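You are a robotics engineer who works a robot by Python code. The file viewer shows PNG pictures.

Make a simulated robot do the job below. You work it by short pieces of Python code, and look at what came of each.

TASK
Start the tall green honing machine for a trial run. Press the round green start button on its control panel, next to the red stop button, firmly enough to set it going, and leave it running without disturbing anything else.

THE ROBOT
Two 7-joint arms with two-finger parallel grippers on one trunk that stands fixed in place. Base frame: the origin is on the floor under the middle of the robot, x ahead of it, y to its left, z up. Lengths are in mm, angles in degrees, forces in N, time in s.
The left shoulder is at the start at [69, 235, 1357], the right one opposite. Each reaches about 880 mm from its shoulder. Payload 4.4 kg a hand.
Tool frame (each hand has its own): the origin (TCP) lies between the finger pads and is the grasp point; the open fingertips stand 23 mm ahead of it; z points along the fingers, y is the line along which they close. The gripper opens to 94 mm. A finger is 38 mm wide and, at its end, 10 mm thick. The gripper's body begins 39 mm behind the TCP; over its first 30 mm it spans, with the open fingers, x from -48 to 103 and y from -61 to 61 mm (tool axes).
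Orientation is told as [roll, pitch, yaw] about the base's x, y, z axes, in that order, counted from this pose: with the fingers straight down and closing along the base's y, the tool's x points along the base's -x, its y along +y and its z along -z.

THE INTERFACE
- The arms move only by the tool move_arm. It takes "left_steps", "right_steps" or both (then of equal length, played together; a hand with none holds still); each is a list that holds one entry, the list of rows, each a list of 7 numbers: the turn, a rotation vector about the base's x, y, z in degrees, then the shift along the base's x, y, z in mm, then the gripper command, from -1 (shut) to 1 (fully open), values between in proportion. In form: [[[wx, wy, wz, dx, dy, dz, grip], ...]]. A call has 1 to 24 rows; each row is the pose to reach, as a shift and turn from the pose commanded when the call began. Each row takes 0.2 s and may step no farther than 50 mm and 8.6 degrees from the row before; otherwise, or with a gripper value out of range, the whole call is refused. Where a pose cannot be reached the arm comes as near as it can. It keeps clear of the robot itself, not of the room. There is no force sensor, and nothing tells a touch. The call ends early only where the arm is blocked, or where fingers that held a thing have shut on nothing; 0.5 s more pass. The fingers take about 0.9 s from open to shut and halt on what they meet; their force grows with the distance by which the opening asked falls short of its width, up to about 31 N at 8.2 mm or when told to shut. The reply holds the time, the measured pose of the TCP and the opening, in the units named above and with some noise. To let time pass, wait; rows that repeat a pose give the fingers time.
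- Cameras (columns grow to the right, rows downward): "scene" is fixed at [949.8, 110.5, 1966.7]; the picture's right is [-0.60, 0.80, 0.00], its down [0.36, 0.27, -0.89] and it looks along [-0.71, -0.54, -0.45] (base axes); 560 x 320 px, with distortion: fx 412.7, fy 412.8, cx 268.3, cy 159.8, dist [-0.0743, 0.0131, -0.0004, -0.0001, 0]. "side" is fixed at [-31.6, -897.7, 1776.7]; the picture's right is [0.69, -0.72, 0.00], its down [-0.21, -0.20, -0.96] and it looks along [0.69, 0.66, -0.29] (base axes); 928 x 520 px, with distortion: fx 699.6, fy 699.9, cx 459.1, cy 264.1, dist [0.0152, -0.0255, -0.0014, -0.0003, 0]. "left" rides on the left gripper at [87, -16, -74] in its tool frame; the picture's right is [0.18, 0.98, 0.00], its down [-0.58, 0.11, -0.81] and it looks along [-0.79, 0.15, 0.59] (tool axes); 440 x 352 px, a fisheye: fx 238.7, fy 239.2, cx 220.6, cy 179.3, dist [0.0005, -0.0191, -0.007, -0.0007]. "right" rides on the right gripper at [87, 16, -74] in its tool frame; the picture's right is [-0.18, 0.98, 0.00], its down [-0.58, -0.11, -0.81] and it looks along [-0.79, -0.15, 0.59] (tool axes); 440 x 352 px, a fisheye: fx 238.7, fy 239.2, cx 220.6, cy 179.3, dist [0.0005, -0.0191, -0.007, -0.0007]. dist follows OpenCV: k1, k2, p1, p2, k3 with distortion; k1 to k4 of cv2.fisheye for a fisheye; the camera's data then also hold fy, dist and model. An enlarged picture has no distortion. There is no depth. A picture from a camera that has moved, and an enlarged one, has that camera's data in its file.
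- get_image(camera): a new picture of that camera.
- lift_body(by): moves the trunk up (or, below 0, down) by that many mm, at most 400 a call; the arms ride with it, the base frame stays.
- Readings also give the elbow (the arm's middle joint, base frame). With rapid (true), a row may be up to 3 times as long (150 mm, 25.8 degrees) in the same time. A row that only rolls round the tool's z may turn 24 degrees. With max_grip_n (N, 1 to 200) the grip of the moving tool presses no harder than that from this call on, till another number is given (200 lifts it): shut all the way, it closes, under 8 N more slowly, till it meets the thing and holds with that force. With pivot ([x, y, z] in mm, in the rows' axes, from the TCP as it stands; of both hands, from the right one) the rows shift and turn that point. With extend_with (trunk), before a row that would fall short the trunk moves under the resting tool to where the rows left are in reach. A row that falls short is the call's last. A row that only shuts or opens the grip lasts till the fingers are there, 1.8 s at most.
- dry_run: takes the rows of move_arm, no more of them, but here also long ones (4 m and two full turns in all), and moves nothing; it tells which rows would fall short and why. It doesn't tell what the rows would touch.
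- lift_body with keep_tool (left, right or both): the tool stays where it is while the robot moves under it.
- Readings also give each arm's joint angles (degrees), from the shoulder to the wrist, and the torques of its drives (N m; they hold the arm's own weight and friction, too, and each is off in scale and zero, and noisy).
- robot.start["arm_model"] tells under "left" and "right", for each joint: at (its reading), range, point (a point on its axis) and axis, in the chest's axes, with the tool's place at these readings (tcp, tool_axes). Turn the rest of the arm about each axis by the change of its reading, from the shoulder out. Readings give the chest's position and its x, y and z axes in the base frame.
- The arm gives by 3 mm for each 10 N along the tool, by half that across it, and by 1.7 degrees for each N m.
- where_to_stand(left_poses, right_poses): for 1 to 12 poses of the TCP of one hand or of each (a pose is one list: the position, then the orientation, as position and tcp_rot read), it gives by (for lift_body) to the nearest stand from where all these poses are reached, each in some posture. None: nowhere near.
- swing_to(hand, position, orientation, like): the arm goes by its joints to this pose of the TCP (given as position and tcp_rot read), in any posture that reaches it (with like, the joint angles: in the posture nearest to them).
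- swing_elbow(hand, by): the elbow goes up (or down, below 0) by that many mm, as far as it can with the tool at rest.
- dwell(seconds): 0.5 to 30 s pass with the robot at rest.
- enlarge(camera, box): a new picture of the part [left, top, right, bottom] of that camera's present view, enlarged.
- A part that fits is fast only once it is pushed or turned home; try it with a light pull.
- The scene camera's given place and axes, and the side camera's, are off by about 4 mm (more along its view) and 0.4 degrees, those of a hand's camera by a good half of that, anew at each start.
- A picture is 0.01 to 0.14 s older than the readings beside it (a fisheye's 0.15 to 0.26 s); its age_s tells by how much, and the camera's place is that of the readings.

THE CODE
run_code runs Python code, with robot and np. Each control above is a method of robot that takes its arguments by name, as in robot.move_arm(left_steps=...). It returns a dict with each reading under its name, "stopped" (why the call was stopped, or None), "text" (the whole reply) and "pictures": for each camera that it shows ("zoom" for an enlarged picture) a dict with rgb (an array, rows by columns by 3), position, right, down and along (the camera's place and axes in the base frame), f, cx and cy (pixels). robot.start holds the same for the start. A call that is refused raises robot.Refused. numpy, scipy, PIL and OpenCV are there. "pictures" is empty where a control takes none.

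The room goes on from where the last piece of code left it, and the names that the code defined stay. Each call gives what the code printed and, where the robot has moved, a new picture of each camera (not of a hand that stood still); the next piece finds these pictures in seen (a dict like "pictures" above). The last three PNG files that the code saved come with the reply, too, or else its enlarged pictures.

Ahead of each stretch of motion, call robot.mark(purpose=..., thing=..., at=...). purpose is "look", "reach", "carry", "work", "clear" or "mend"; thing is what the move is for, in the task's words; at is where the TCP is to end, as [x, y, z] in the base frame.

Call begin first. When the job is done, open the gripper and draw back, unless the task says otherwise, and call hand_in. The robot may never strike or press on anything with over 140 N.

Request:
begin()

```text
The code runs in /workdir/runs/start0.
time: 0.0
left_position: [389.4, -15.7, 1596.6]
left_tcp_rot: [0.0, 0.1, 0.1]
left_grip_width: 94.2
left_joint angles: [123.4, 40.0, -56.3, 86.0, -51.1, 115.2, -91.2]
left_joint torques: [17.38, 7.23, 6.8, -6.09, -0.21, 0.07, 0.29]
left_elbow: [355.9, 287.5, 1594.2]
right_position: [368.7, -499.8, 1684.8]
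right_tcp_rot: [0.0, 0.0, 0.0]
right_grip_width: 94.2
right_joint angles: [147.0, 24.0, 97.5, 68.3, 37.1, 115.2, 105.6]
right_joint torques: [15.12, -2.81, -5.98, -6.04, 0.04, -0.03, 0.08]
right_elbow: [267.3, -213.0, 1678.3]
trunk travel left (down, up): [-333.0, 55.0]
chest position: [30.3, -0.9, 1323.7]
chest axes: [[1.0, 0.0002, -0.0034], [-0.0002, 1.0, 0.0], [0.0034, 0.0, 1.0]]
at 0 s; pictures: scene, right, left, side
```

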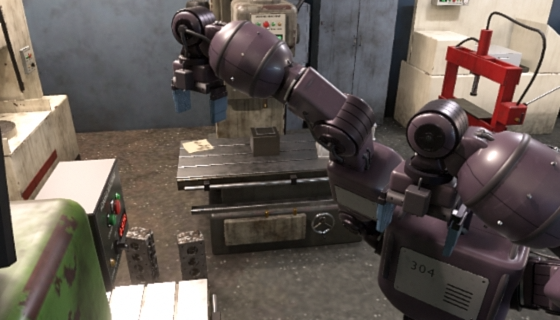

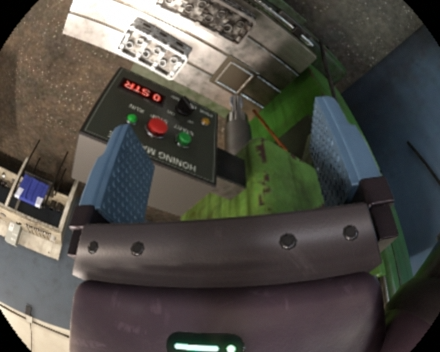

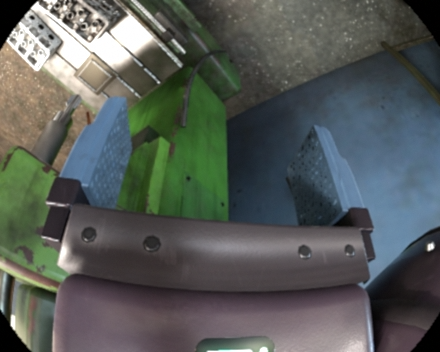

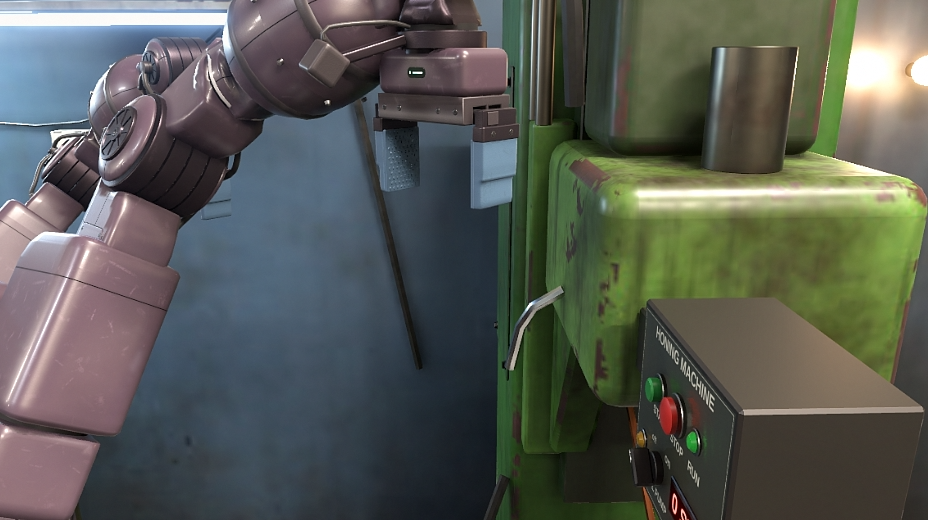

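```python
from PIL import Image
import cv2
z1=robot.enlarge(camera="side",box=[600,290,800,520])['pictures']['zoom']
z2=robot.enlarge(camera="right",box=[70,55,240,205])['pictures']['zoom']
z3=robot.enlarge(camera="scene",box=[70,160,160,280])['pictures']['zoom']
for z in (z1,z2,z3):
    print({k:(v if k!='rgb' else v.shape) for k,v in z.items()})
print(robot.start['arm_model'])
print(robot.start.keys())
```

```text
{'position': array([ -31.6, -897.7, 1776.7]), 'right': array([ 0.6926, -0.7213,  0.    ]), 'down': array([-0.21  , -0.2016, -0.9567]), 'along': array([ 0.69  ,  0.6626, -0.2911]), 'f': 1576.8, 'cx': -78.7, 'cy': -58.5, 'age_s': 0.068, 'rgb': (518, 928, 3)}
{'position': array([ 281.7, -483.1, 1758.1]), 'right': array([1.839e-01, 9.830e-01, 4.000e-04]), 'down': array([ 0.5809, -0.109 ,  0.8066]), 'along': array([ 0.7929, -0.1481, -0.591 ]), 'f': 474.1, 'cx': 397.1, 'cy': 353.7, 'age_s': 0.201, 'rgb': (440, 440, 3)}
{'position': array([ 949.8,  110.5, 1966.7]), 'right': array([-0.6017,  0.7988,  0.    ]), 'down': array([ 0.3622,  0.2728, -0.8913]), 'along': array([-0.7119, -0.5362, -0.4535]), 'f': 1068.2, 'cx': 683.4, 'cy': -0.6, 'age_s': 0.073, 'rgb': (318, 560, 3)}
{'left': {'at': [123.39, 40.01, -56.33, 86.01, -51.08, 115.16, -91.19], 'range': [[-66.0, 170.0], [-23.0, 147.0], [-147.0, 147.0], [2.0, 144.0], [-164.0, 164.0], [-115.0, 115.0], [-172.0, 172.0]], 'point': [[20.0, 170.8, 0.0], [38.2, 234.8, 32.4], [124.7, 259.5, 99.7], [325.2, 288.1, 268.9], [351.6, 197.1, 334.1], [355.9, -15.5, 434.2], [356.0, -15.5, 379.2]], 'axis': [[0.0, -0.9553, -0.2955], [-0.5504, -0.2467, 0.7976], [-0.7696, -0.2206, -0.5993], [0.6376, -0.3178, -0.7018], [-0.018, 0.9046, -0.4259], [0.9998, 0.0215, 0.0034], [-0.0035, 0.0008, 1.0]], 'slides': [False, False, False, False, False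, False, False], 'tcp': [356.4, -15.6, 272.2], 'tool_axes': [[-1.0, -0.0007, -0.0035], [-0.0006, 1.0, -0.0008], [0.0035, -0.0008, -1.0]]}, 'right': {'at': [146.97, 23.96, 97.53, 68.34, 37.05, 115.16, 105.64], 'range': [[-66.0, 170.0], [-23.0, 147.0], [-147.0, 147.0], [2.0, 144.0], [-164.0, 164.0], [-115.0, 115.0], [-172.0, 172.0]], 'point': [[20.0, -170.8, 0.0], [31.9, -232.9, 38.4], [92.7, -217.9, 131.6], [236.1, -214.4, 353.3], [278.3, -295.2, 423.4], [335.3, -500.0, 523.6], [335.5, -500.0, 468.6]], 'axis': [[0.0, -0.9553, 0.2955], [0.8383, -0.1611, -0.5208], [0.5414, 0.1334, 0.8301], [0.8395, -0.0316, -0.5424], [0.2426, -0.8714, 0.4264], [0.9629, 0.2698, 0.0033], [0.0036, -0.0004, -1.0]], 'slides': [False, False, False, False, False, False, False], 'tcp': [335.9, -500.1, 361.6], 'tool_axes': [[-1.0, -0.0001, -0.0036], [-0.0001, 1.0, -0.0004], [0.0036, -0.0004, -1.0]]}}
dict_keys(['stopped', 'text', 'time', 'left_position', 'left_tcp_rot', 'left_grip_width', 'left_joint angles', 'left_joint torques', 'left_elbow', 'right_position', 'right_tcp_rot', 'right_grip_width', 'right_joint angles', 'right_joint torques', 'right_elbow', 'trunk travel left (down, up)', 'chest position', 'chest axes', 'pictures', 'arm_model'])
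at 0 s; pictures: 002_zoom.png, 003_zoom.png, 004_zoom.png
```

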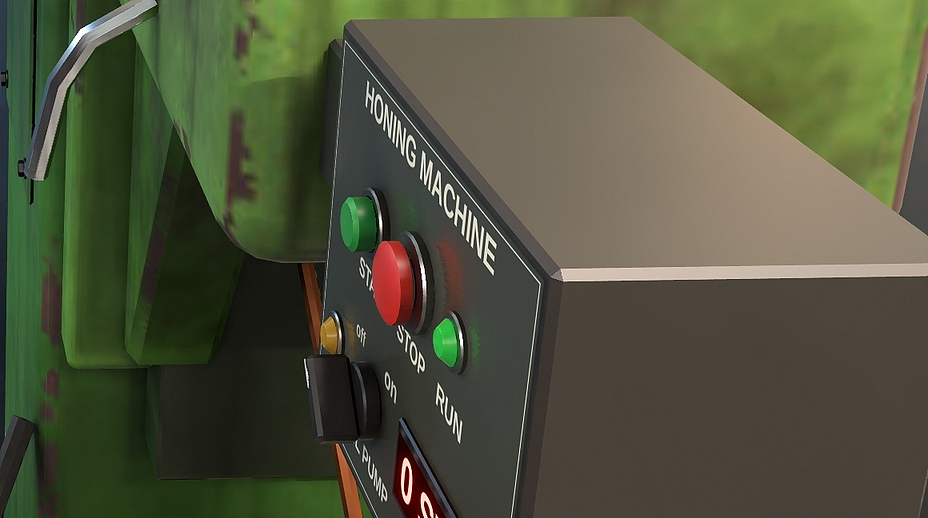

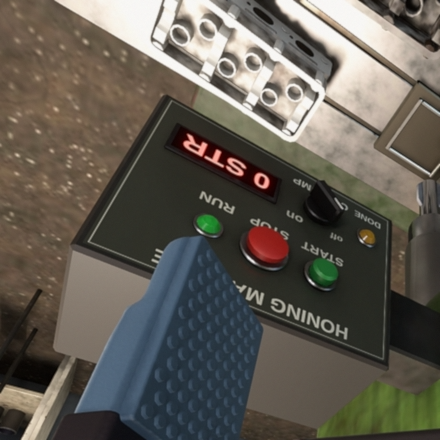

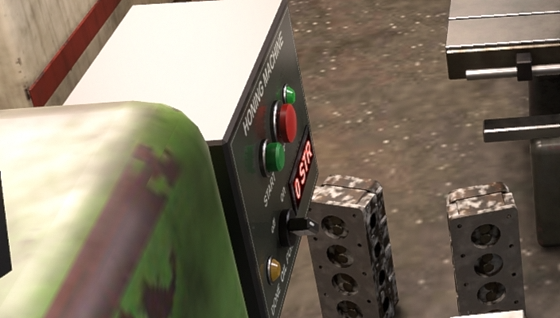

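```python
z4=robot.enlarge(camera="right",box=[115,70,220,165])['pictures']['zoom']
z5=robot.enlarge(camera="scene",box=[90,165,145,265])['pictures']['zoom']
def save(z,name,s=2):
    Image.fromarray(z['rgb']).resize((z['rgb'].shape[1]*s,z['rgb'].shape[0]*s),Image.LANCZOS).save(name)
save(z4,'a.png');save(z5,'b.png');save(z2,'c.png')
```

```text
at 0 s; pictures: a.png, b.png, c.png
```

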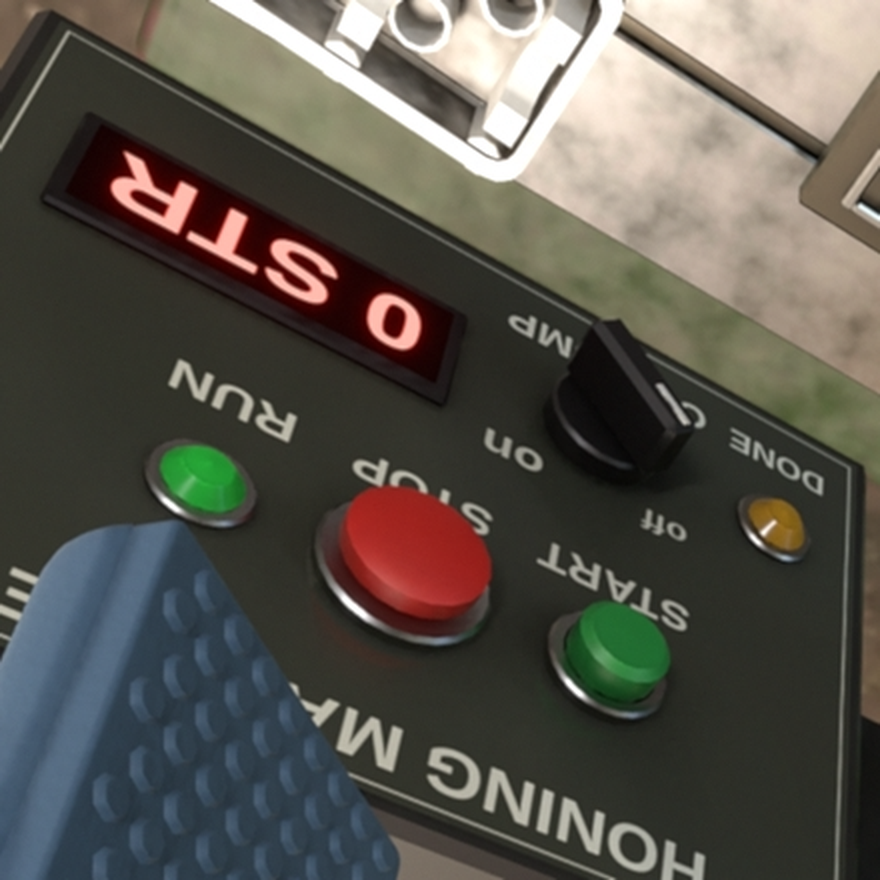

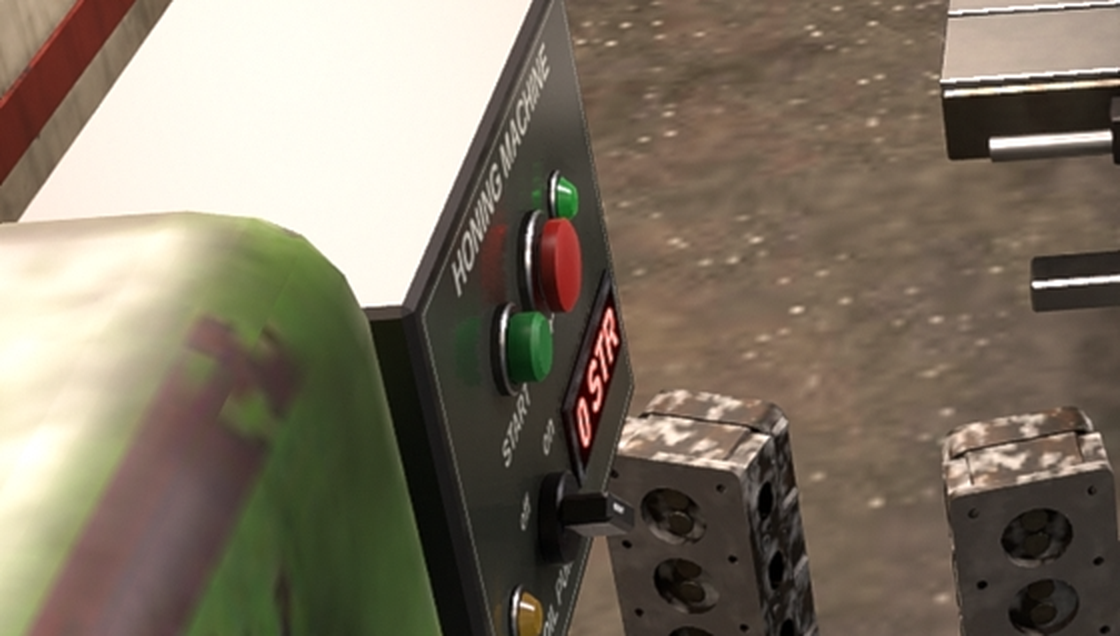

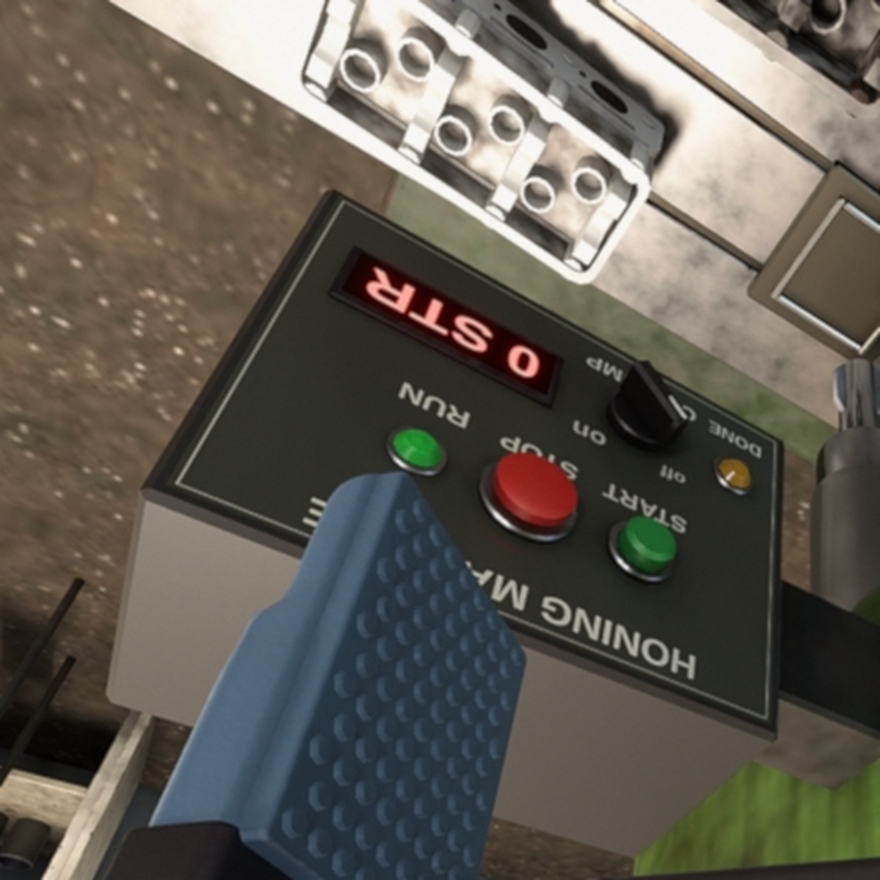

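```python
np.set_printoptions(precision=2,suppress=True)
def ray(z,u,v,s=1):
    u=(u+0.5)/s-0.5; v=(v+0.5)/s-0.5
    d=z['right']*(u-z['cx'])/z['f']+z['down']*(v-z['cy'])/z['f']+z['along']
    return np.array(z['position'],float),d/np.linalg.norm(d)
def tri(*rs):
    A=np.zeros((3,3));b=np.zeros(3)
    for p,d in rs:
        M=np.eye(3)-np.outer(d,d);A+=M;b+=M@p
    x=np.linalg.solve(A,b)
    return x,np.array([np.linalg.norm(np.cross(x-p,d)) for p,d in rs])
obs={
'start':[ray(z1,350,225),ray(z4,624,643,2),ray(z5,543,346,2)],
'stop':[ray(z1,387,284),ray(z4,416,547,2),ray(z5,568,265,2)],
'run':[ray(z1,439,343),ray(z4,203,470,2),ray(z5,574,198,2)],
'done':[ray(z1,324,335),ray(z4,778,519,2),ray(z5,540,615,2)],
'TL':[ray(z1,346,41),ray(z2,768,719,2),ray(z5,422,320,2)],
'TR':[ray(z1,542,283),ray(z2,177,485,2)],
}
P={}
for k,r in obs.items():
    P[k],e=tri(*r);print(k,P[k],e, tri(*r[:2]))
```

```text
start [ 563.1  -597.67 1448.11] [4.25 3.54 3.19] (array([ 554.85, -597.88, 1454.1 ]), array([0.51, 0.51]))
stop [ 526.19 -635.73 1447.53] [4.71 4.25 3.91] (array([ 517.8 , -635.34, 1454.18]), array([0.34, 0.34]))
run [ 497.05 -673.12 1447.9 ] [4.76 4.62 4.37] (array([ 489.07, -672.11, 1454.57]), array([0.12, 0.12]))
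done [ 598.42 -570.79 1366.37] [3.98 3.15 3.14] (array([ 590.27, -571.28, 1372.71]), array([0.54, 0.54]))
TL [ 623.36 -556.13 1509.24] [3.88 3.09 2.47] (array([ 614.26, -557.11, 1514.18]), array([0.43, 0.43]))
TR [ 449.61 -721.59 1514.64] [0.59 0.59] (array([ 449.61, -721.59, 1514.64]), array([0.59, 0.59]))
at 0 s; pictures: none, as the robot has not moved
```

```python
from scipy.spatial.transform import Rotation as Rot
R0=np.diag([-1.,1,-1])
def Rtool(rpy): return Rot.from_euler('xyz',rpy,degrees=True).as_matrix()@R0
n=np.array([-1,1,0])/2**.5; t=np.array([1,1,0])/2**.5
B=np.array([557,-598,1452.])
zt=-n; xt=np.array([0,0,-1.]); yt=np.cross(zt,xt)
Rg=np.c_[xt,yt,zt]
p0=np.array(robot.start['right_position']);Rc=Rtool(robot.start['right_tcp_rot'])
pre=B+n*(23+65)
rv=Rot.from_matrix(Rg@Rc.T).as_rotvec(degrees=True)
print(pre,rv,np.linalg.norm(rv))
N=20
s=[(1-np.cos(np.pi*(i+1)/N))/2 for i in range(N)]
rows=[[*(rv*k),*((pre-p0)*k),float(max(-1,1-2*(i+1)/10))] for i,k in enumerate(s)]
rows=[[float(x) for x in r] for r in rows]
print(robot.dry_run(right_steps=[rows])['text'])
z6=robot.enlarge(camera="right",box=[170,70,350,230])['pictures']['zoom']
z7=robot.enlarge(camera="left",box=[0,60,240,300])['pictures']['zoom']
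save(z6,'a.png');save(z7,'b.png')
```

```text
[ 494.77 -535.77 1452.  ] [-35.18 -84.92 -35.18] 98.4210581181494
right hand would fall short: row 10, 11, 12, 13, 14, 15, 16, 17, 18, 19, 20 (row 10: the arm would meet the robot's body; short by 18.0 mm and 7.0 degrees; another posture of the arm reaches the last pose; with extend_with the robot looks for a place from which the rows are in reach)
at 0 s; pictures: scene, side, a.png, b.png
```

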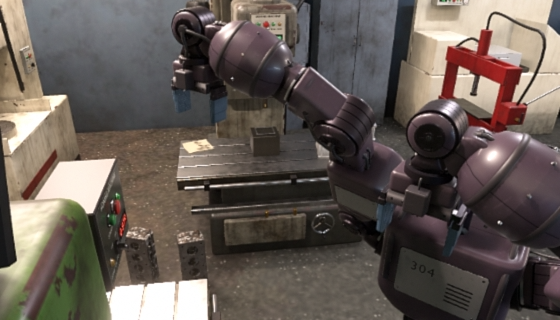

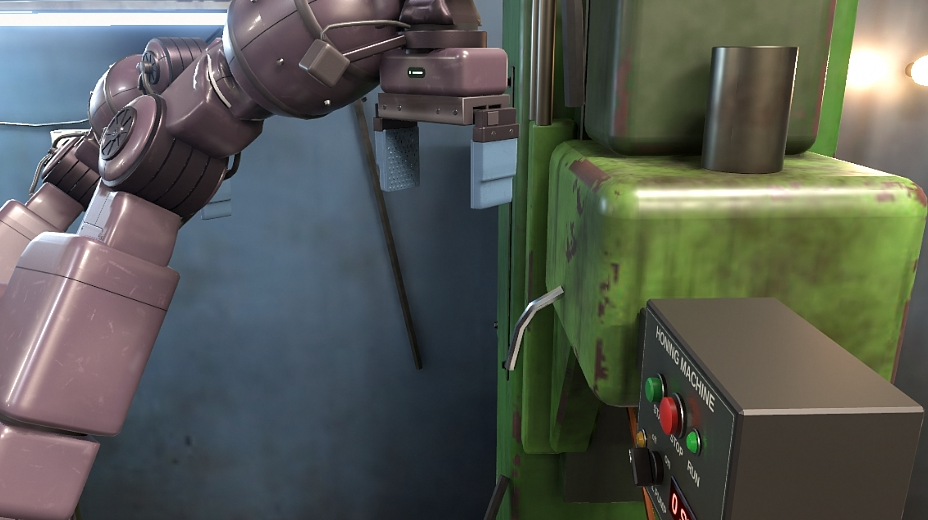

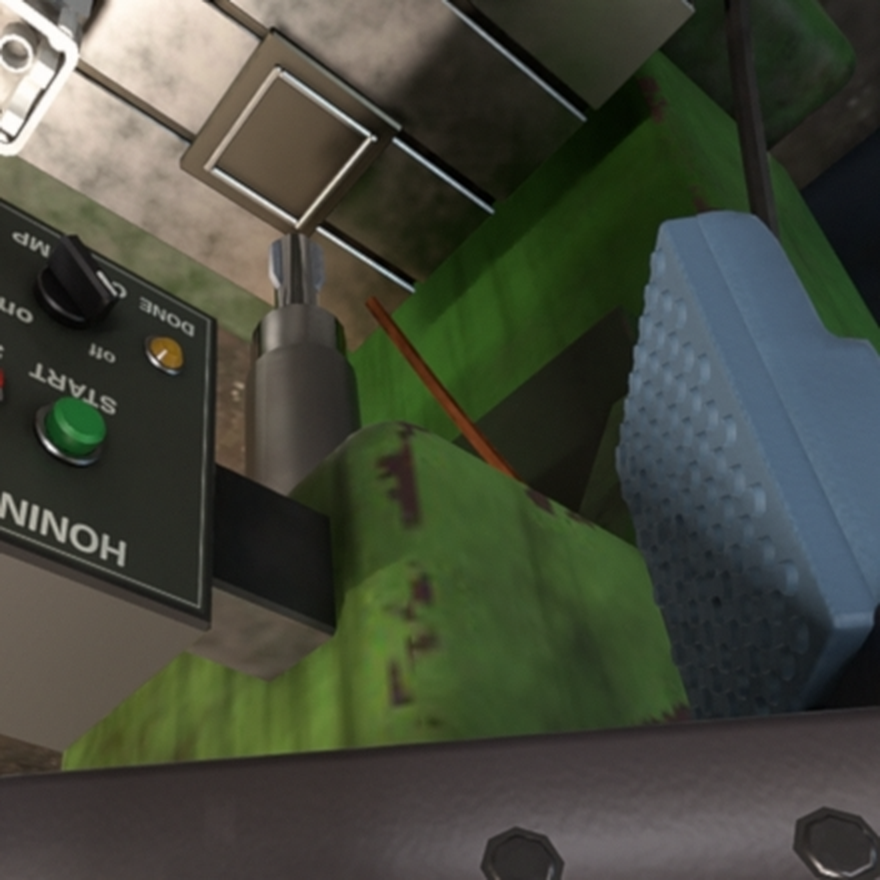

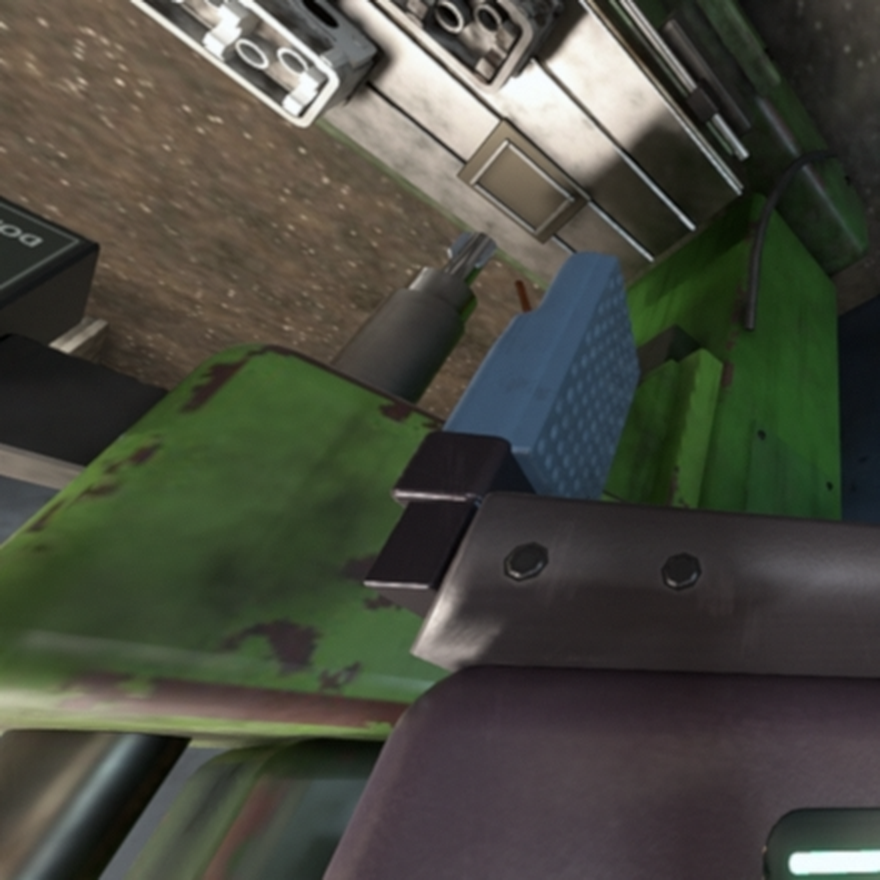

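```python
def Rgoal(tilt,roll,yaw=0):
    h=Rot.from_euler('z',yaw,degrees=True).apply(-n)
    zt=h*np.cos(np.radians(tilt))+np.array([0,0,-1])*np.sin(np.radians(tilt))
    yt=Rot.from_euler('z',yaw,degrees=True).apply(t); xt=np.cross(yt,zt)
    return np.c_[xt,yt,zt]@Rot.from_euler('z',roll,degrees=True).as_matrix()
def mkrows(p0,Rc,p1,R1,N=20,g0=1,g1=-1):
    rv=Rot.from_matrix(R1@Rc.T).as_rotvec(degrees=True)
    s=[(1-np.cos(np.pi*(i+1)/N))/2 for i in range(N)]
    return [[float(x) for x in [*(rv*k),*((p1-p0)*k),g0+(g1-g0)*min(1,(i+1)/10)]] for i,k in enumerate(s)]
for tilt in (0,15,30):
    for roll in (-90,-45,0,45,90):
        R1=Rgoal(tilt,roll); p1=B+n*55-R1[:,2]*23
        try: print(tilt,roll,robot.dry_run(right_steps=[mkrows(p0,Rc,p1,R1)])['text'][:260])
        except robot.Refused as e: print(tilt,roll,e)
```

```text
0 -90 right hand would fall short: row 8, 9, 10, 11, 12, 13, 14, 15, 16, 17, 18, 19, 20 (row 8: the arm would meet the robot's body; short by 12.0 mm and 4.0 degrees; another posture of the arm reaches the last pose; with extend_with the robot looks for a place from
0 -45 right hand would fall short: row 9, 10, 11, 12, 13, 14, 15, 16, 17, 18, 19, 20 (row 9: the arm would meet the robot's body; short by 21.0 mm and 7.0 degrees; another posture of the arm reaches the last pose; with extend_with the robot looks for a place from wh
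0 0 right hand would fall short: row 10, 11, 12, 13, 14, 15, 16, 17, 18, 19, 20 (row 10: the arm would meet the robot's body; short by 21.0 mm and 8.0 degrees; another posture of the arm reaches the last pose; with extend_with the robot looks for a place from whic
0 45 right hand would fall short: row 17, 18, 19, 20 (row 17: the arm would meet the robot's body; short by 6.0 mm and 2.0 degrees; another posture of the arm reaches the last pose; with extend_with the robot looks for a place from which the rows are in reach)
0 90 right hand would fall short: row 17, 18, 19, 20 (row 17: the arm would meet the robot's body; short by 5.0 mm and 3.0 degrees; another posture of the arm reaches the last pose; with extend_with the robot looks for a place from which the rows are in reach)
15 -90 right hand would fall short: row 10, 11, 12, 13, 14, 15, 16, 17, 18, 19, 20 (row 10: the arm would meet the robot's body; short by 17.0 mm and 5.0 degrees; another posture of the arm reaches the last pose; with extend_with the robot looks for a place from whic
15 -45 right hand would fall short: row 11, 12, 13, 14, 15, 16, 17, 18, 19, 20 (row 11: the arm would meet the robot's body; short by 15.0 mm and 4.0 degrees; another posture of the arm reaches the last pose; with extend_with the robot looks for a place from which th
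15 0 right hand would fall short: row 16 (row 16: the arm would meet the robot's body; short by 6.0 mm and 2.0 degrees; another posture of the arm reaches the last pose; with extend_with the robot looks for a place from which the rows are in reach)
15 45 every row is in reach
15 90 every row is in reach
30 -90 every row is in reach
30 -45 every row is in reach
30 0 every row is in reach
30 45 every row is in reach
30 90 right hand would fall short: row 13, 14, 15, 16, 17, 18, 19, 20 (row 13: the arm would meet the robot's body; short by 14.0 mm and 8.0 degrees; another posture of the arm reaches the last pose; with extend_with the robot looks for a place from which the rows a
at 0 s; pictures: scene, side
```

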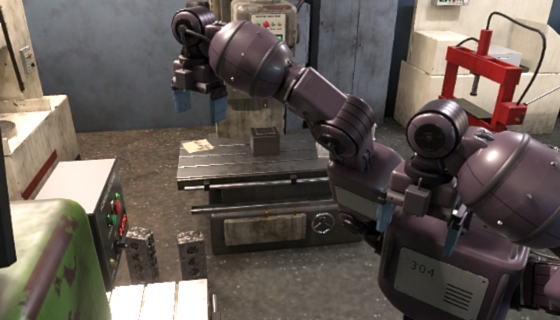

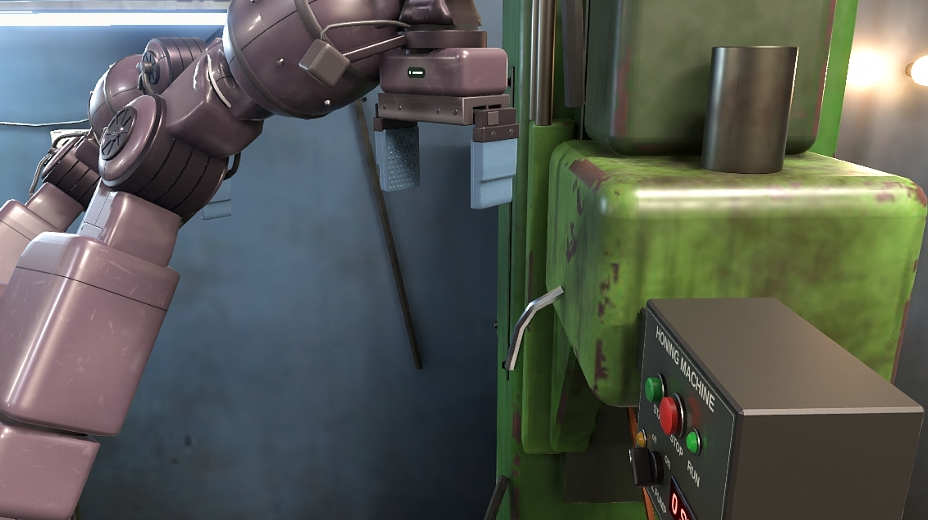

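```python
am=robot.start['arm_model']['right']
Cp=np.array(robot.start['chest position']);Ca=np.array(robot.start['chest axes']).T
def fk(q,am=am):
    R=np.eye(3);p=np.zeros(3);pts=[];ax=[]
    for i in range(7):
        a=np.array(am['axis'][i]);a/=np.linalg.norm(a);c=np.array(am['point'][i])
        pts.append(Cp+Ca@(R@c+p));ax.append(Ca@R@a)
        Ri=Rot.from_rotvec(a*np.radians(q[i]-am['at'][i])).as_matrix()
        p=p+R@(c-Ri@c);R=R@Ri
    return Cp+Ca@(R@np.array(am['tcp'])+p),Ca@R@np.array(am['tool_axes']).T,np.array(pts),np.array(ax)
lo,hi=np.array(am['range']).T
def ik(q,p,R):
    q=np.array(q,float)
    for _ in range(60):
        pp,RR,pts,ax=fk(q)
        e=np.r_[(p-pp)/300,Rot.from_matrix(R@RR.T).as_rotvec()]
        J=np.r_[np.cross(ax,pp-pts).T/300,ax.T]
        q=np.clip(q+np.degrees(J.T@np.linalg.solve(J@J.T+1e-4*np.eye(6),e))*0.5,lo,hi)
    return q
for tilt,roll,yaw in((0,0,0),(20,0,0),(30,0,0),(20,0,10),(15,0,15)):
    R1=Rgoal(tilt,roll,yaw); p1=B+n*55-R1[:,2]*23
    q=np.array(am['at']);print(tilt,roll,yaw)
    rws=mkrows(p0,Rc,p1,R1)
    for i,r in enumerate(rws):
        q=ik(q,p0+r[3:6],Rot.from_rotvec(r[:3],degrees=True).as_matrix()@Rc)
        if i%5==4: print(' ',i+1,q.round(0),fk(q)[2][3].round(0),fk(q)[2][5].round(0))
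    print(robot.dry_run(right_steps=[rws])['text'][:200])
```

```text
0 0 0
  5 [146.  19.  97.  80.  48. 101. 109.] [ 275. -183. 1668.] [ 354. -490. 1808.]
  10 [143.   8. 101. 107.  80.  69. 106.] [ 296. -119. 1633.] [ 337. -460. 1681.]
  15 [130.  -0. 110. 125. 138.  53.  86.] [ 356.  -88. 1549.] [ 362. -434. 1522.]
  20 [115.  -6. 108. 126. 164.  52.  88.] [ 398.  -81. 1453.] [ 387. -428. 1452.]
right hand would fall short: row 10, 11, 12, 13, 14, 15, 16, 17, 18, 19, 20 (row 10: the arm would meet the robot's body; short by 21.0 mm and 8.0 degrees; another posture of the arm reaches the last 
20 0 0
  5 [146.  20.  97.  78.  46. 104. 110.] [ 278. -189. 1667.] [ 362. -494. 1811.]
  10 [141.  10.  99. 101.  70.  77. 114.] [ 307. -135. 1630.] [ 356. -471. 1704.]
  15 [132.   2. 107. 117. 108.  53. 107.] [ 346. -100. 1570.] [ 377. -445. 1573.]
  20 [125.  -1. 109. 120. 129.  47. 104.] [ 372.  -90. 1523.] [ 395. -436. 1515.]
every row is in reach
30 0 0
  5 [145.  20.  97.  77.  45. 105. 111.] [ 280. -193. 1666.] [ 366. -495. 1812.]
  10 [140.  12.  99.  97.  67.  81. 117.] [ 313. -146. 1628.] [ 367. -478. 1714.]
  15 [132.   4. 105. 112.  95.  58. 117.] [ 350. -111. 1572.] [ 389. -455. 1597.]
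  20 [127.   1. 108. 115. 111.  50. 116.] [ 368. -101. 1538.] [ 405. -446. 1544.]
every row is in reach
20 0 10
  5 [146.  20.  98.  78.  46. 104. 109.] [ 276. -192. 1669.] [ 360. -497. 1811.]
  10 [143.  12. 101. 100.  71.  78. 110.] [ 298. -146. 1642.] [ 350. -483. 1704.]
  15 [137.   7. 110. 117. 109.  57.  97.] [ 330. -121. 1602.] [ 362. -466. 1574.]
  20 [131.   5. 113. 121. 131.  55.  90.] [ 357. -116. 1565.] [ 376. -459. 1515.]
every row is in reach
15 0 15
  5 [146.  20.  98.  78.  47. 104. 109.] [ 274. -192. 1670.] [ 358. -498. 1811.]
  10 [144.  13. 102. 101.  73.  77. 106.] [ 289. -148. 1649.] [ 341. -487. 1699.]
  15 [139.  10. 113. 118. 116.  59.  88.] [ 320. -133. 1616.] [ 350. -474. 1562.]
  20 [133.   8. 117. 122. 139.  60.  79.] [ 351. -133. 1582.] [ 363. -470. 1500.]
every row is in reach
at 0 s; pictures: scene, side
```

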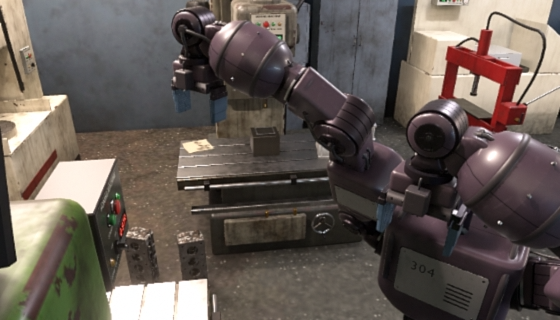

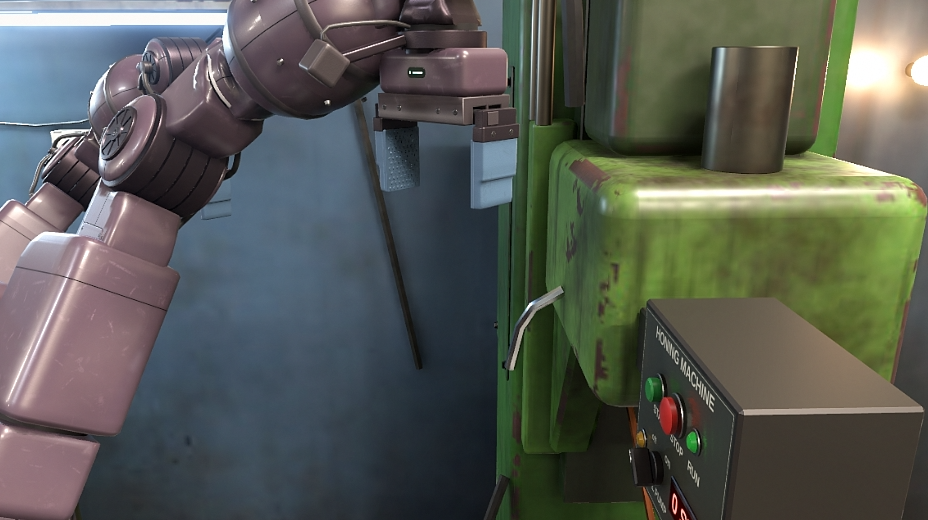

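```python
for tilt,yaw in((20,15),(25,15),(30,10),(30,15)):
    R1=Rgoal(tilt,0,yaw)
    for back in (50,90,130):
        p1=B+n*back-R1@np.array([-16,-6,23])
        print(tilt,yaw,back,robot.dry_run(right_steps=[mkrows(p0,Rc,p1,R1)])['text'][:90])
z8=robot.enlarge(camera="side",box=[370,110,530,220])['pictures']['zoom']
```

```text
20 15 50 every row is in reach
20 15 90 every row is in reach
20 15 130 right hand would fall short: row 9, 10, 11, 12, 13, 14, 15, 16, 17, 18, 19, 20 (row 9: the
25 15 50 every row is in reach
25 15 90 every row is in reach
25 15 130 right hand would fall short: row 10, 11, 12, 13, 14, 15, 16, 17, 18, 19, 20 (row 10: the a
30 10 50 every row is in reach
30 10 90 right hand would fall short: row 14, 15, 16, 17, 18, 19, 20 (row 14: the arm would meet th
30 10 130 right hand would fall short: row 10, 11, 12, 13, 14, 15, 16, 17, 18, 19, 20 (row 10: the a
30 15 50 every row is in reach
30 15 90 every row is in reach
30 15 130 right hand would fall short: row 10, 11, 12, 13, 14, 15, 16, 17, 18, 19, 20 (row 10: the a
at 0 s; pictures: scene, side, 045_zoom.png
```

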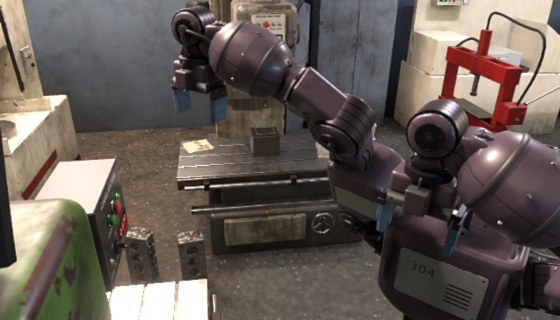

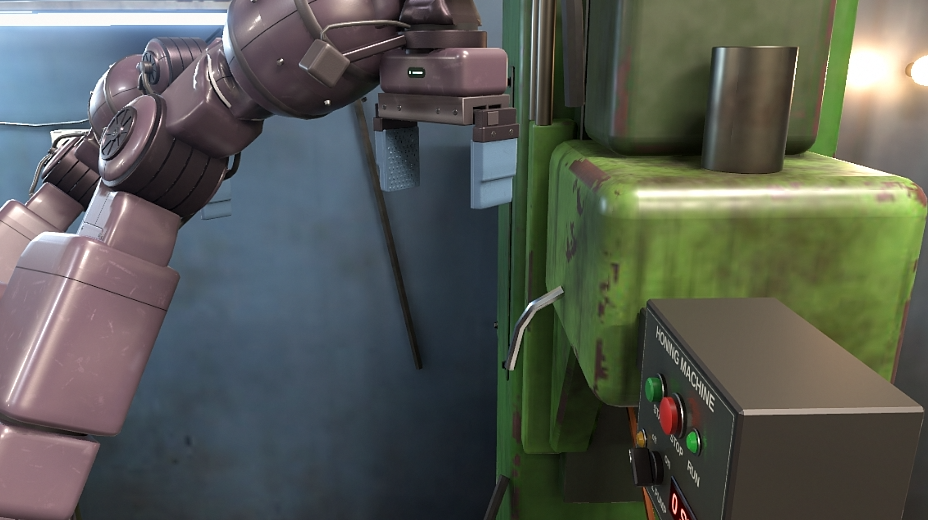

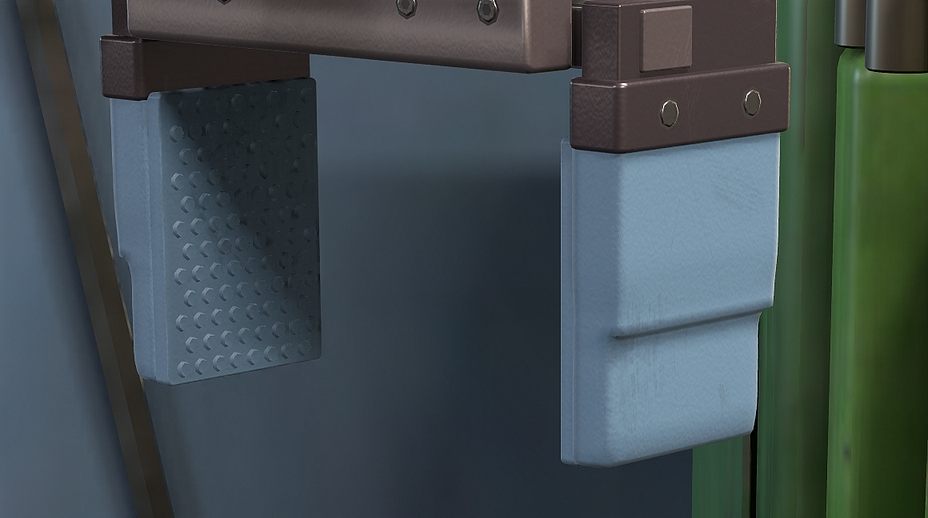

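```python
R1=Rgoal(20,0,15); tip=np.array([-17,-5,23.])
p1=B+n*45-R1@tip
rws=mkrows(p0,Rc,p1,R1,N=18)
d=robot.dry_run(right_steps=[rws])['text'];print(d,p1)
if d.startswith('every row'):
    robot.mark(purpose="reach",thing="green start button",at=[float(x) for x in p1])
    r=robot.move_arm(right_steps=[rws]);print(r['text'])
```

```text
every row is in reach [ 503.93 -548.14 1443.89]
time: 4.4
left_position: [389.2, -15.8, 1596.6]
left_tcp_rot: [0.0, 0.1, 0.2]
left_grip_width: 94.2
left_joint angles: [123.3, 40.0, -56.3, 86.1, -51.1, 115.1, -91.2]
left_joint torques: [17.6, 7.43, 6.91, -6.1, -0.14, 0.11, 0.29]
left_elbow: [355.9, 287.5, 1594.2]
right_position: [503.5, -547.8, 1446.1]
right_tcp_rot: [-0.5, -69.8, -29.6]
right_grip_width: 0.0
right_joint angles: [141.6, 14.3, 125.6, 120.5, 133.7, 49.3, 72.6]
right_joint torques: [17.98, -1.26, -8.12, -6.48, 0.64, 0.22, 0.11]
right_elbow: [313.6, -155.3, 1633.2]
right joints allow a turn about the tool's z of: [150.0, 0.0]
trunk travel left (down, up): [-333.0, 55.0]
chest position: [29.9, -1.0, 1324.1]
chest axes: [[1.0, 0.0, -0.003], [0.0, 1.0, 0.0001], [0.003, -0.0001, 1.0]]
at 4 s; pictures: scene, right, side
```

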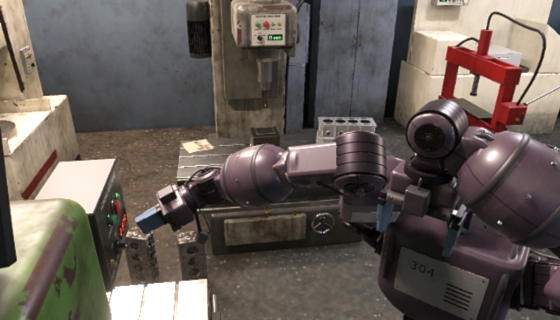

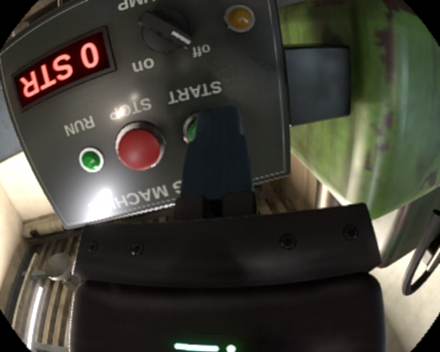

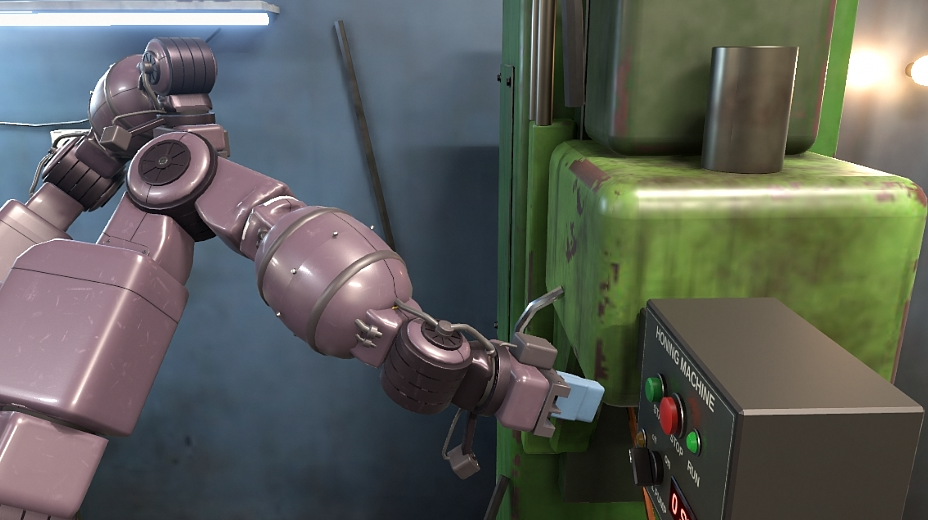

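```python
y1=robot.enlarge(camera="right",box=[70,0,280,210])['pictures']['zoom']
y2=robot.enlarge(camera="side",box=[550,355,720,465])['pictures']['zoom']
y3=robot.enlarge(camera="scene",box=[90,185,180,240])['pictures']['zoom']
def proj(z,x,s=1):
    d=x-z['position'];w=d@z['along']
    return (np.array([z['cx']+z['f']*(d@z['right'])/w,z['cy']+z['f']*(d@z['down'])/w])+.5)*s-.5
pm=np.array(r['right_position']);Rm=Rtool(r['right_tcp_rot'])
for z,nm,s in((y1,'a.png',2),(y2,'b.png',1),(y3,'c.png',2)):
    im=cv2.resize(z['rgb'],None,fx=s,fy=s,interpolation=cv2.INTER_CUBIC).copy()
    for x in(-19,19):
        for y in(-10,10):
            cv2.circle(im,tuple(int(round(v)) for v in proj(z,pm+Rm@np.array([x,y,23]),s)),2,(255,255,0),-1)
    cv2.circle(im,tuple(int(round(v)) for v in proj(z,B,s)),2,(255,0,255),-1)
    Image.fromarray(im).save(nm)
```

```text
at 4 s; pictures: a.png, b.png, c.png
```

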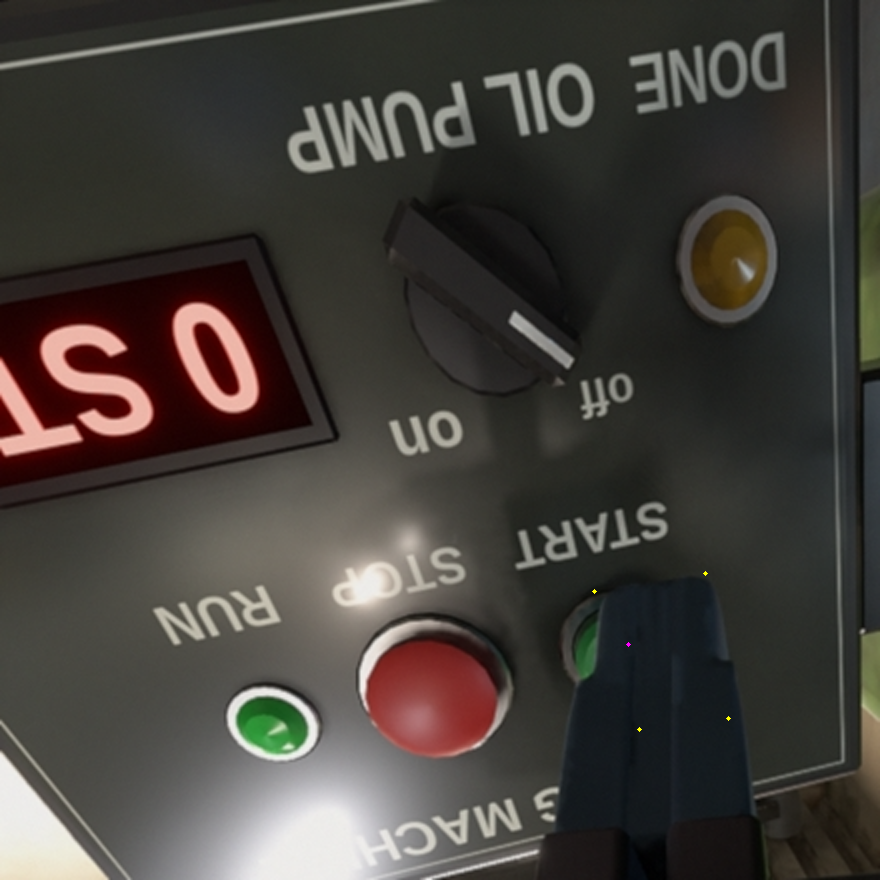

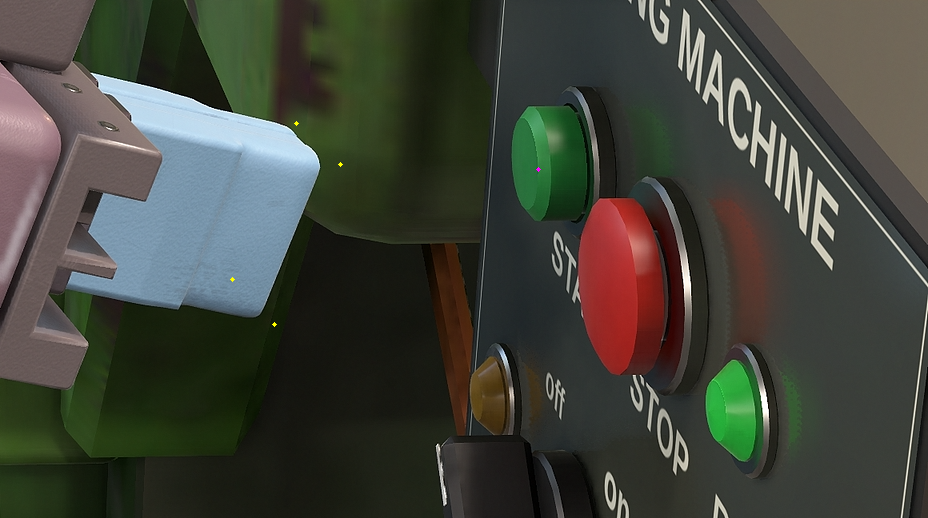

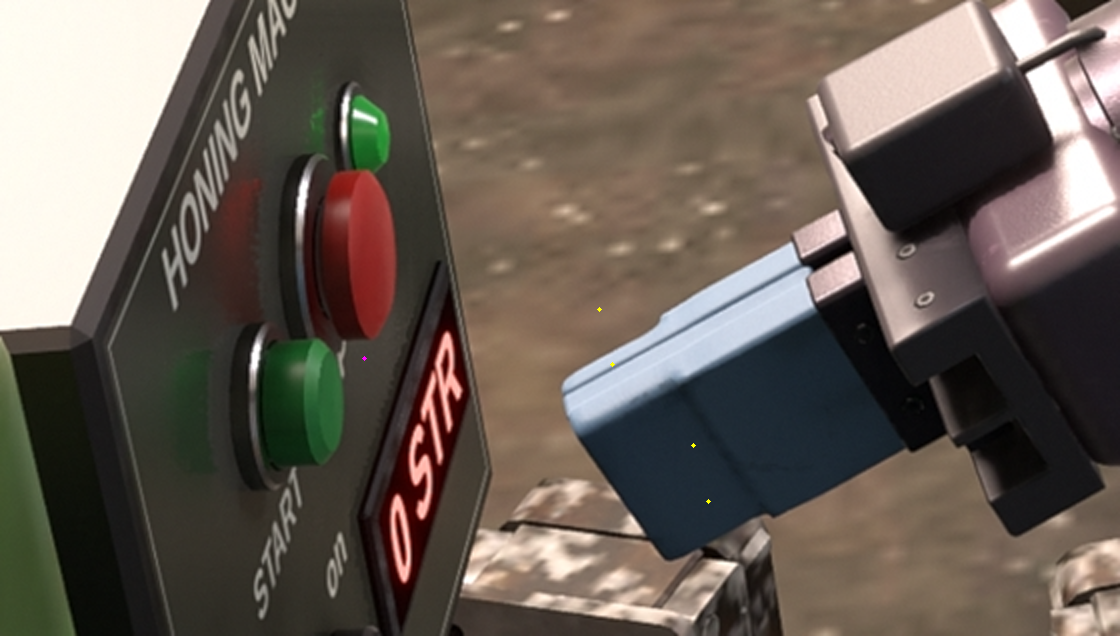

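```python
e=pm+Rm@np.array([-18.5,0,22.5])
o2=np.array([308,143])-proj(y2,e); o3=np.array([563,393])-proj(y3,e,2)
o1=np.array([655,582])-proj(y1,pm+Rm@np.array([18.5,0,22.5]),2)
print(o1,o2,o3)
S,es=tri(ray(y2,*(np.array([524,163])-o2)),ray(y3,*(np.array([329,401])-o3),2),ray(z4,624,643,2));print('start',S,es)
T,et=tri(ray(y2,*(np.array([607,288])-o2)),ray(y3,*(np.array([373,254])-o3),2),ray(z4,416,547,2),ray(y1,*(np.array([431,698])-o1),2));print('stop',T,et)
print(tri(ray(z4,416,547,2),ray(y1,431,698,2)),tri(ray(z4,203,470,2),ray(y1,268,728,2)),tri(ray(z4,778,519,2),ray(y1,733,258,2)))
c=pm+Rm@tip
print((S-c)@n,(S-c)@t,(S-c)[2])
```

```text
[ 5.71 -4.18] [-6.92 -1.62] [-46.04  56.07]
start [ 554.68 -597.68 1454.03] [0.45 0.32 0.75]
stop [ 516.92 -636.29 1453.98] [0.34 1.11 1.42 2.12]
(array([ 517.45, -636.1 , 1453.97]), array([0.91, 0.91])) (array([ 489.16, -672.86, 1453.71]), array([0.58, 0.58])) (array([ 590.77, -572.23, 1372.33]), array([0.66, 0.66]))
-43.64654705889547 -1.3488680079398876 -0.09968435807400056
at 4 s; pictures: none, as the robot has not moved
```

```python
ds=[5,14,25,34,39.5,43,45.5,48,50,51.8]
robot.mark(purpose="work",thing="green start button",at=[float(x) for x in p1-n*ds[-1]])
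r2=robot.move_arm(right_steps=[[[0,0,0,*[float(x) for x in -n*d],-1] for d in ds]]);print(r2['text'])
print((np.array(r2['right_position'])-pm)@-n)
y2=robot.enlarge(camera="side",box=[570,355,740,520])['pictures']['zoom']
y1=robot.enlarge(camera="right",box=[0,0,300,240])['pictures']['zoom']
y3=robot.enlarge(camera="scene",box=[90,185,180,240])['pictures']['zoom']
```

```text
time: 6.8
left_position: [386.7, -16.2, 1595.4]
left_tcp_rot: [-0.1, 0.1, 0.1]
left_grip_width: 94.2
left_joint angles: [123.3, 40.0, -56.3, 86.1, -51.1, 115.1, -91.2]
left_joint torques: [17.41, 7.2, 6.79, -6.26, -0.16, 0.08, 0.26]
left_elbow: [355.9, 287.5, 1594.2]
right_position: [538.2, -582.3, 1445.4]
right_tcp_rot: [-0.1, -69.9, -30.2]
right_grip_width: 0.0
right_joint angles: [137.4, 18.7, 126.1, 111.5, 133.1, 47.1, 75.4]
right_joint torques: [19.15, -0.59, -8.83, -9.58, 1.31, 0.24, 0.12]
right_elbow: [332.5, -192.1, 1621.4]
right joints allow a turn about the tool's z of: [140.0, -10.0]
trunk travel left (down, up): [-333.0, 55.0]
chest position: [30.3, 0.6, 1325.8]
chest axes: [[1.0, 0.0, -0.0027], [0.0, 1.0, -0.0004], [0.0027, 0.0004, 1.0]]
48.93178925810911
at 8 s; pictures: scene, right, side, 054_zoom.png, 055_zoom.png, 056_zoom.png
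```

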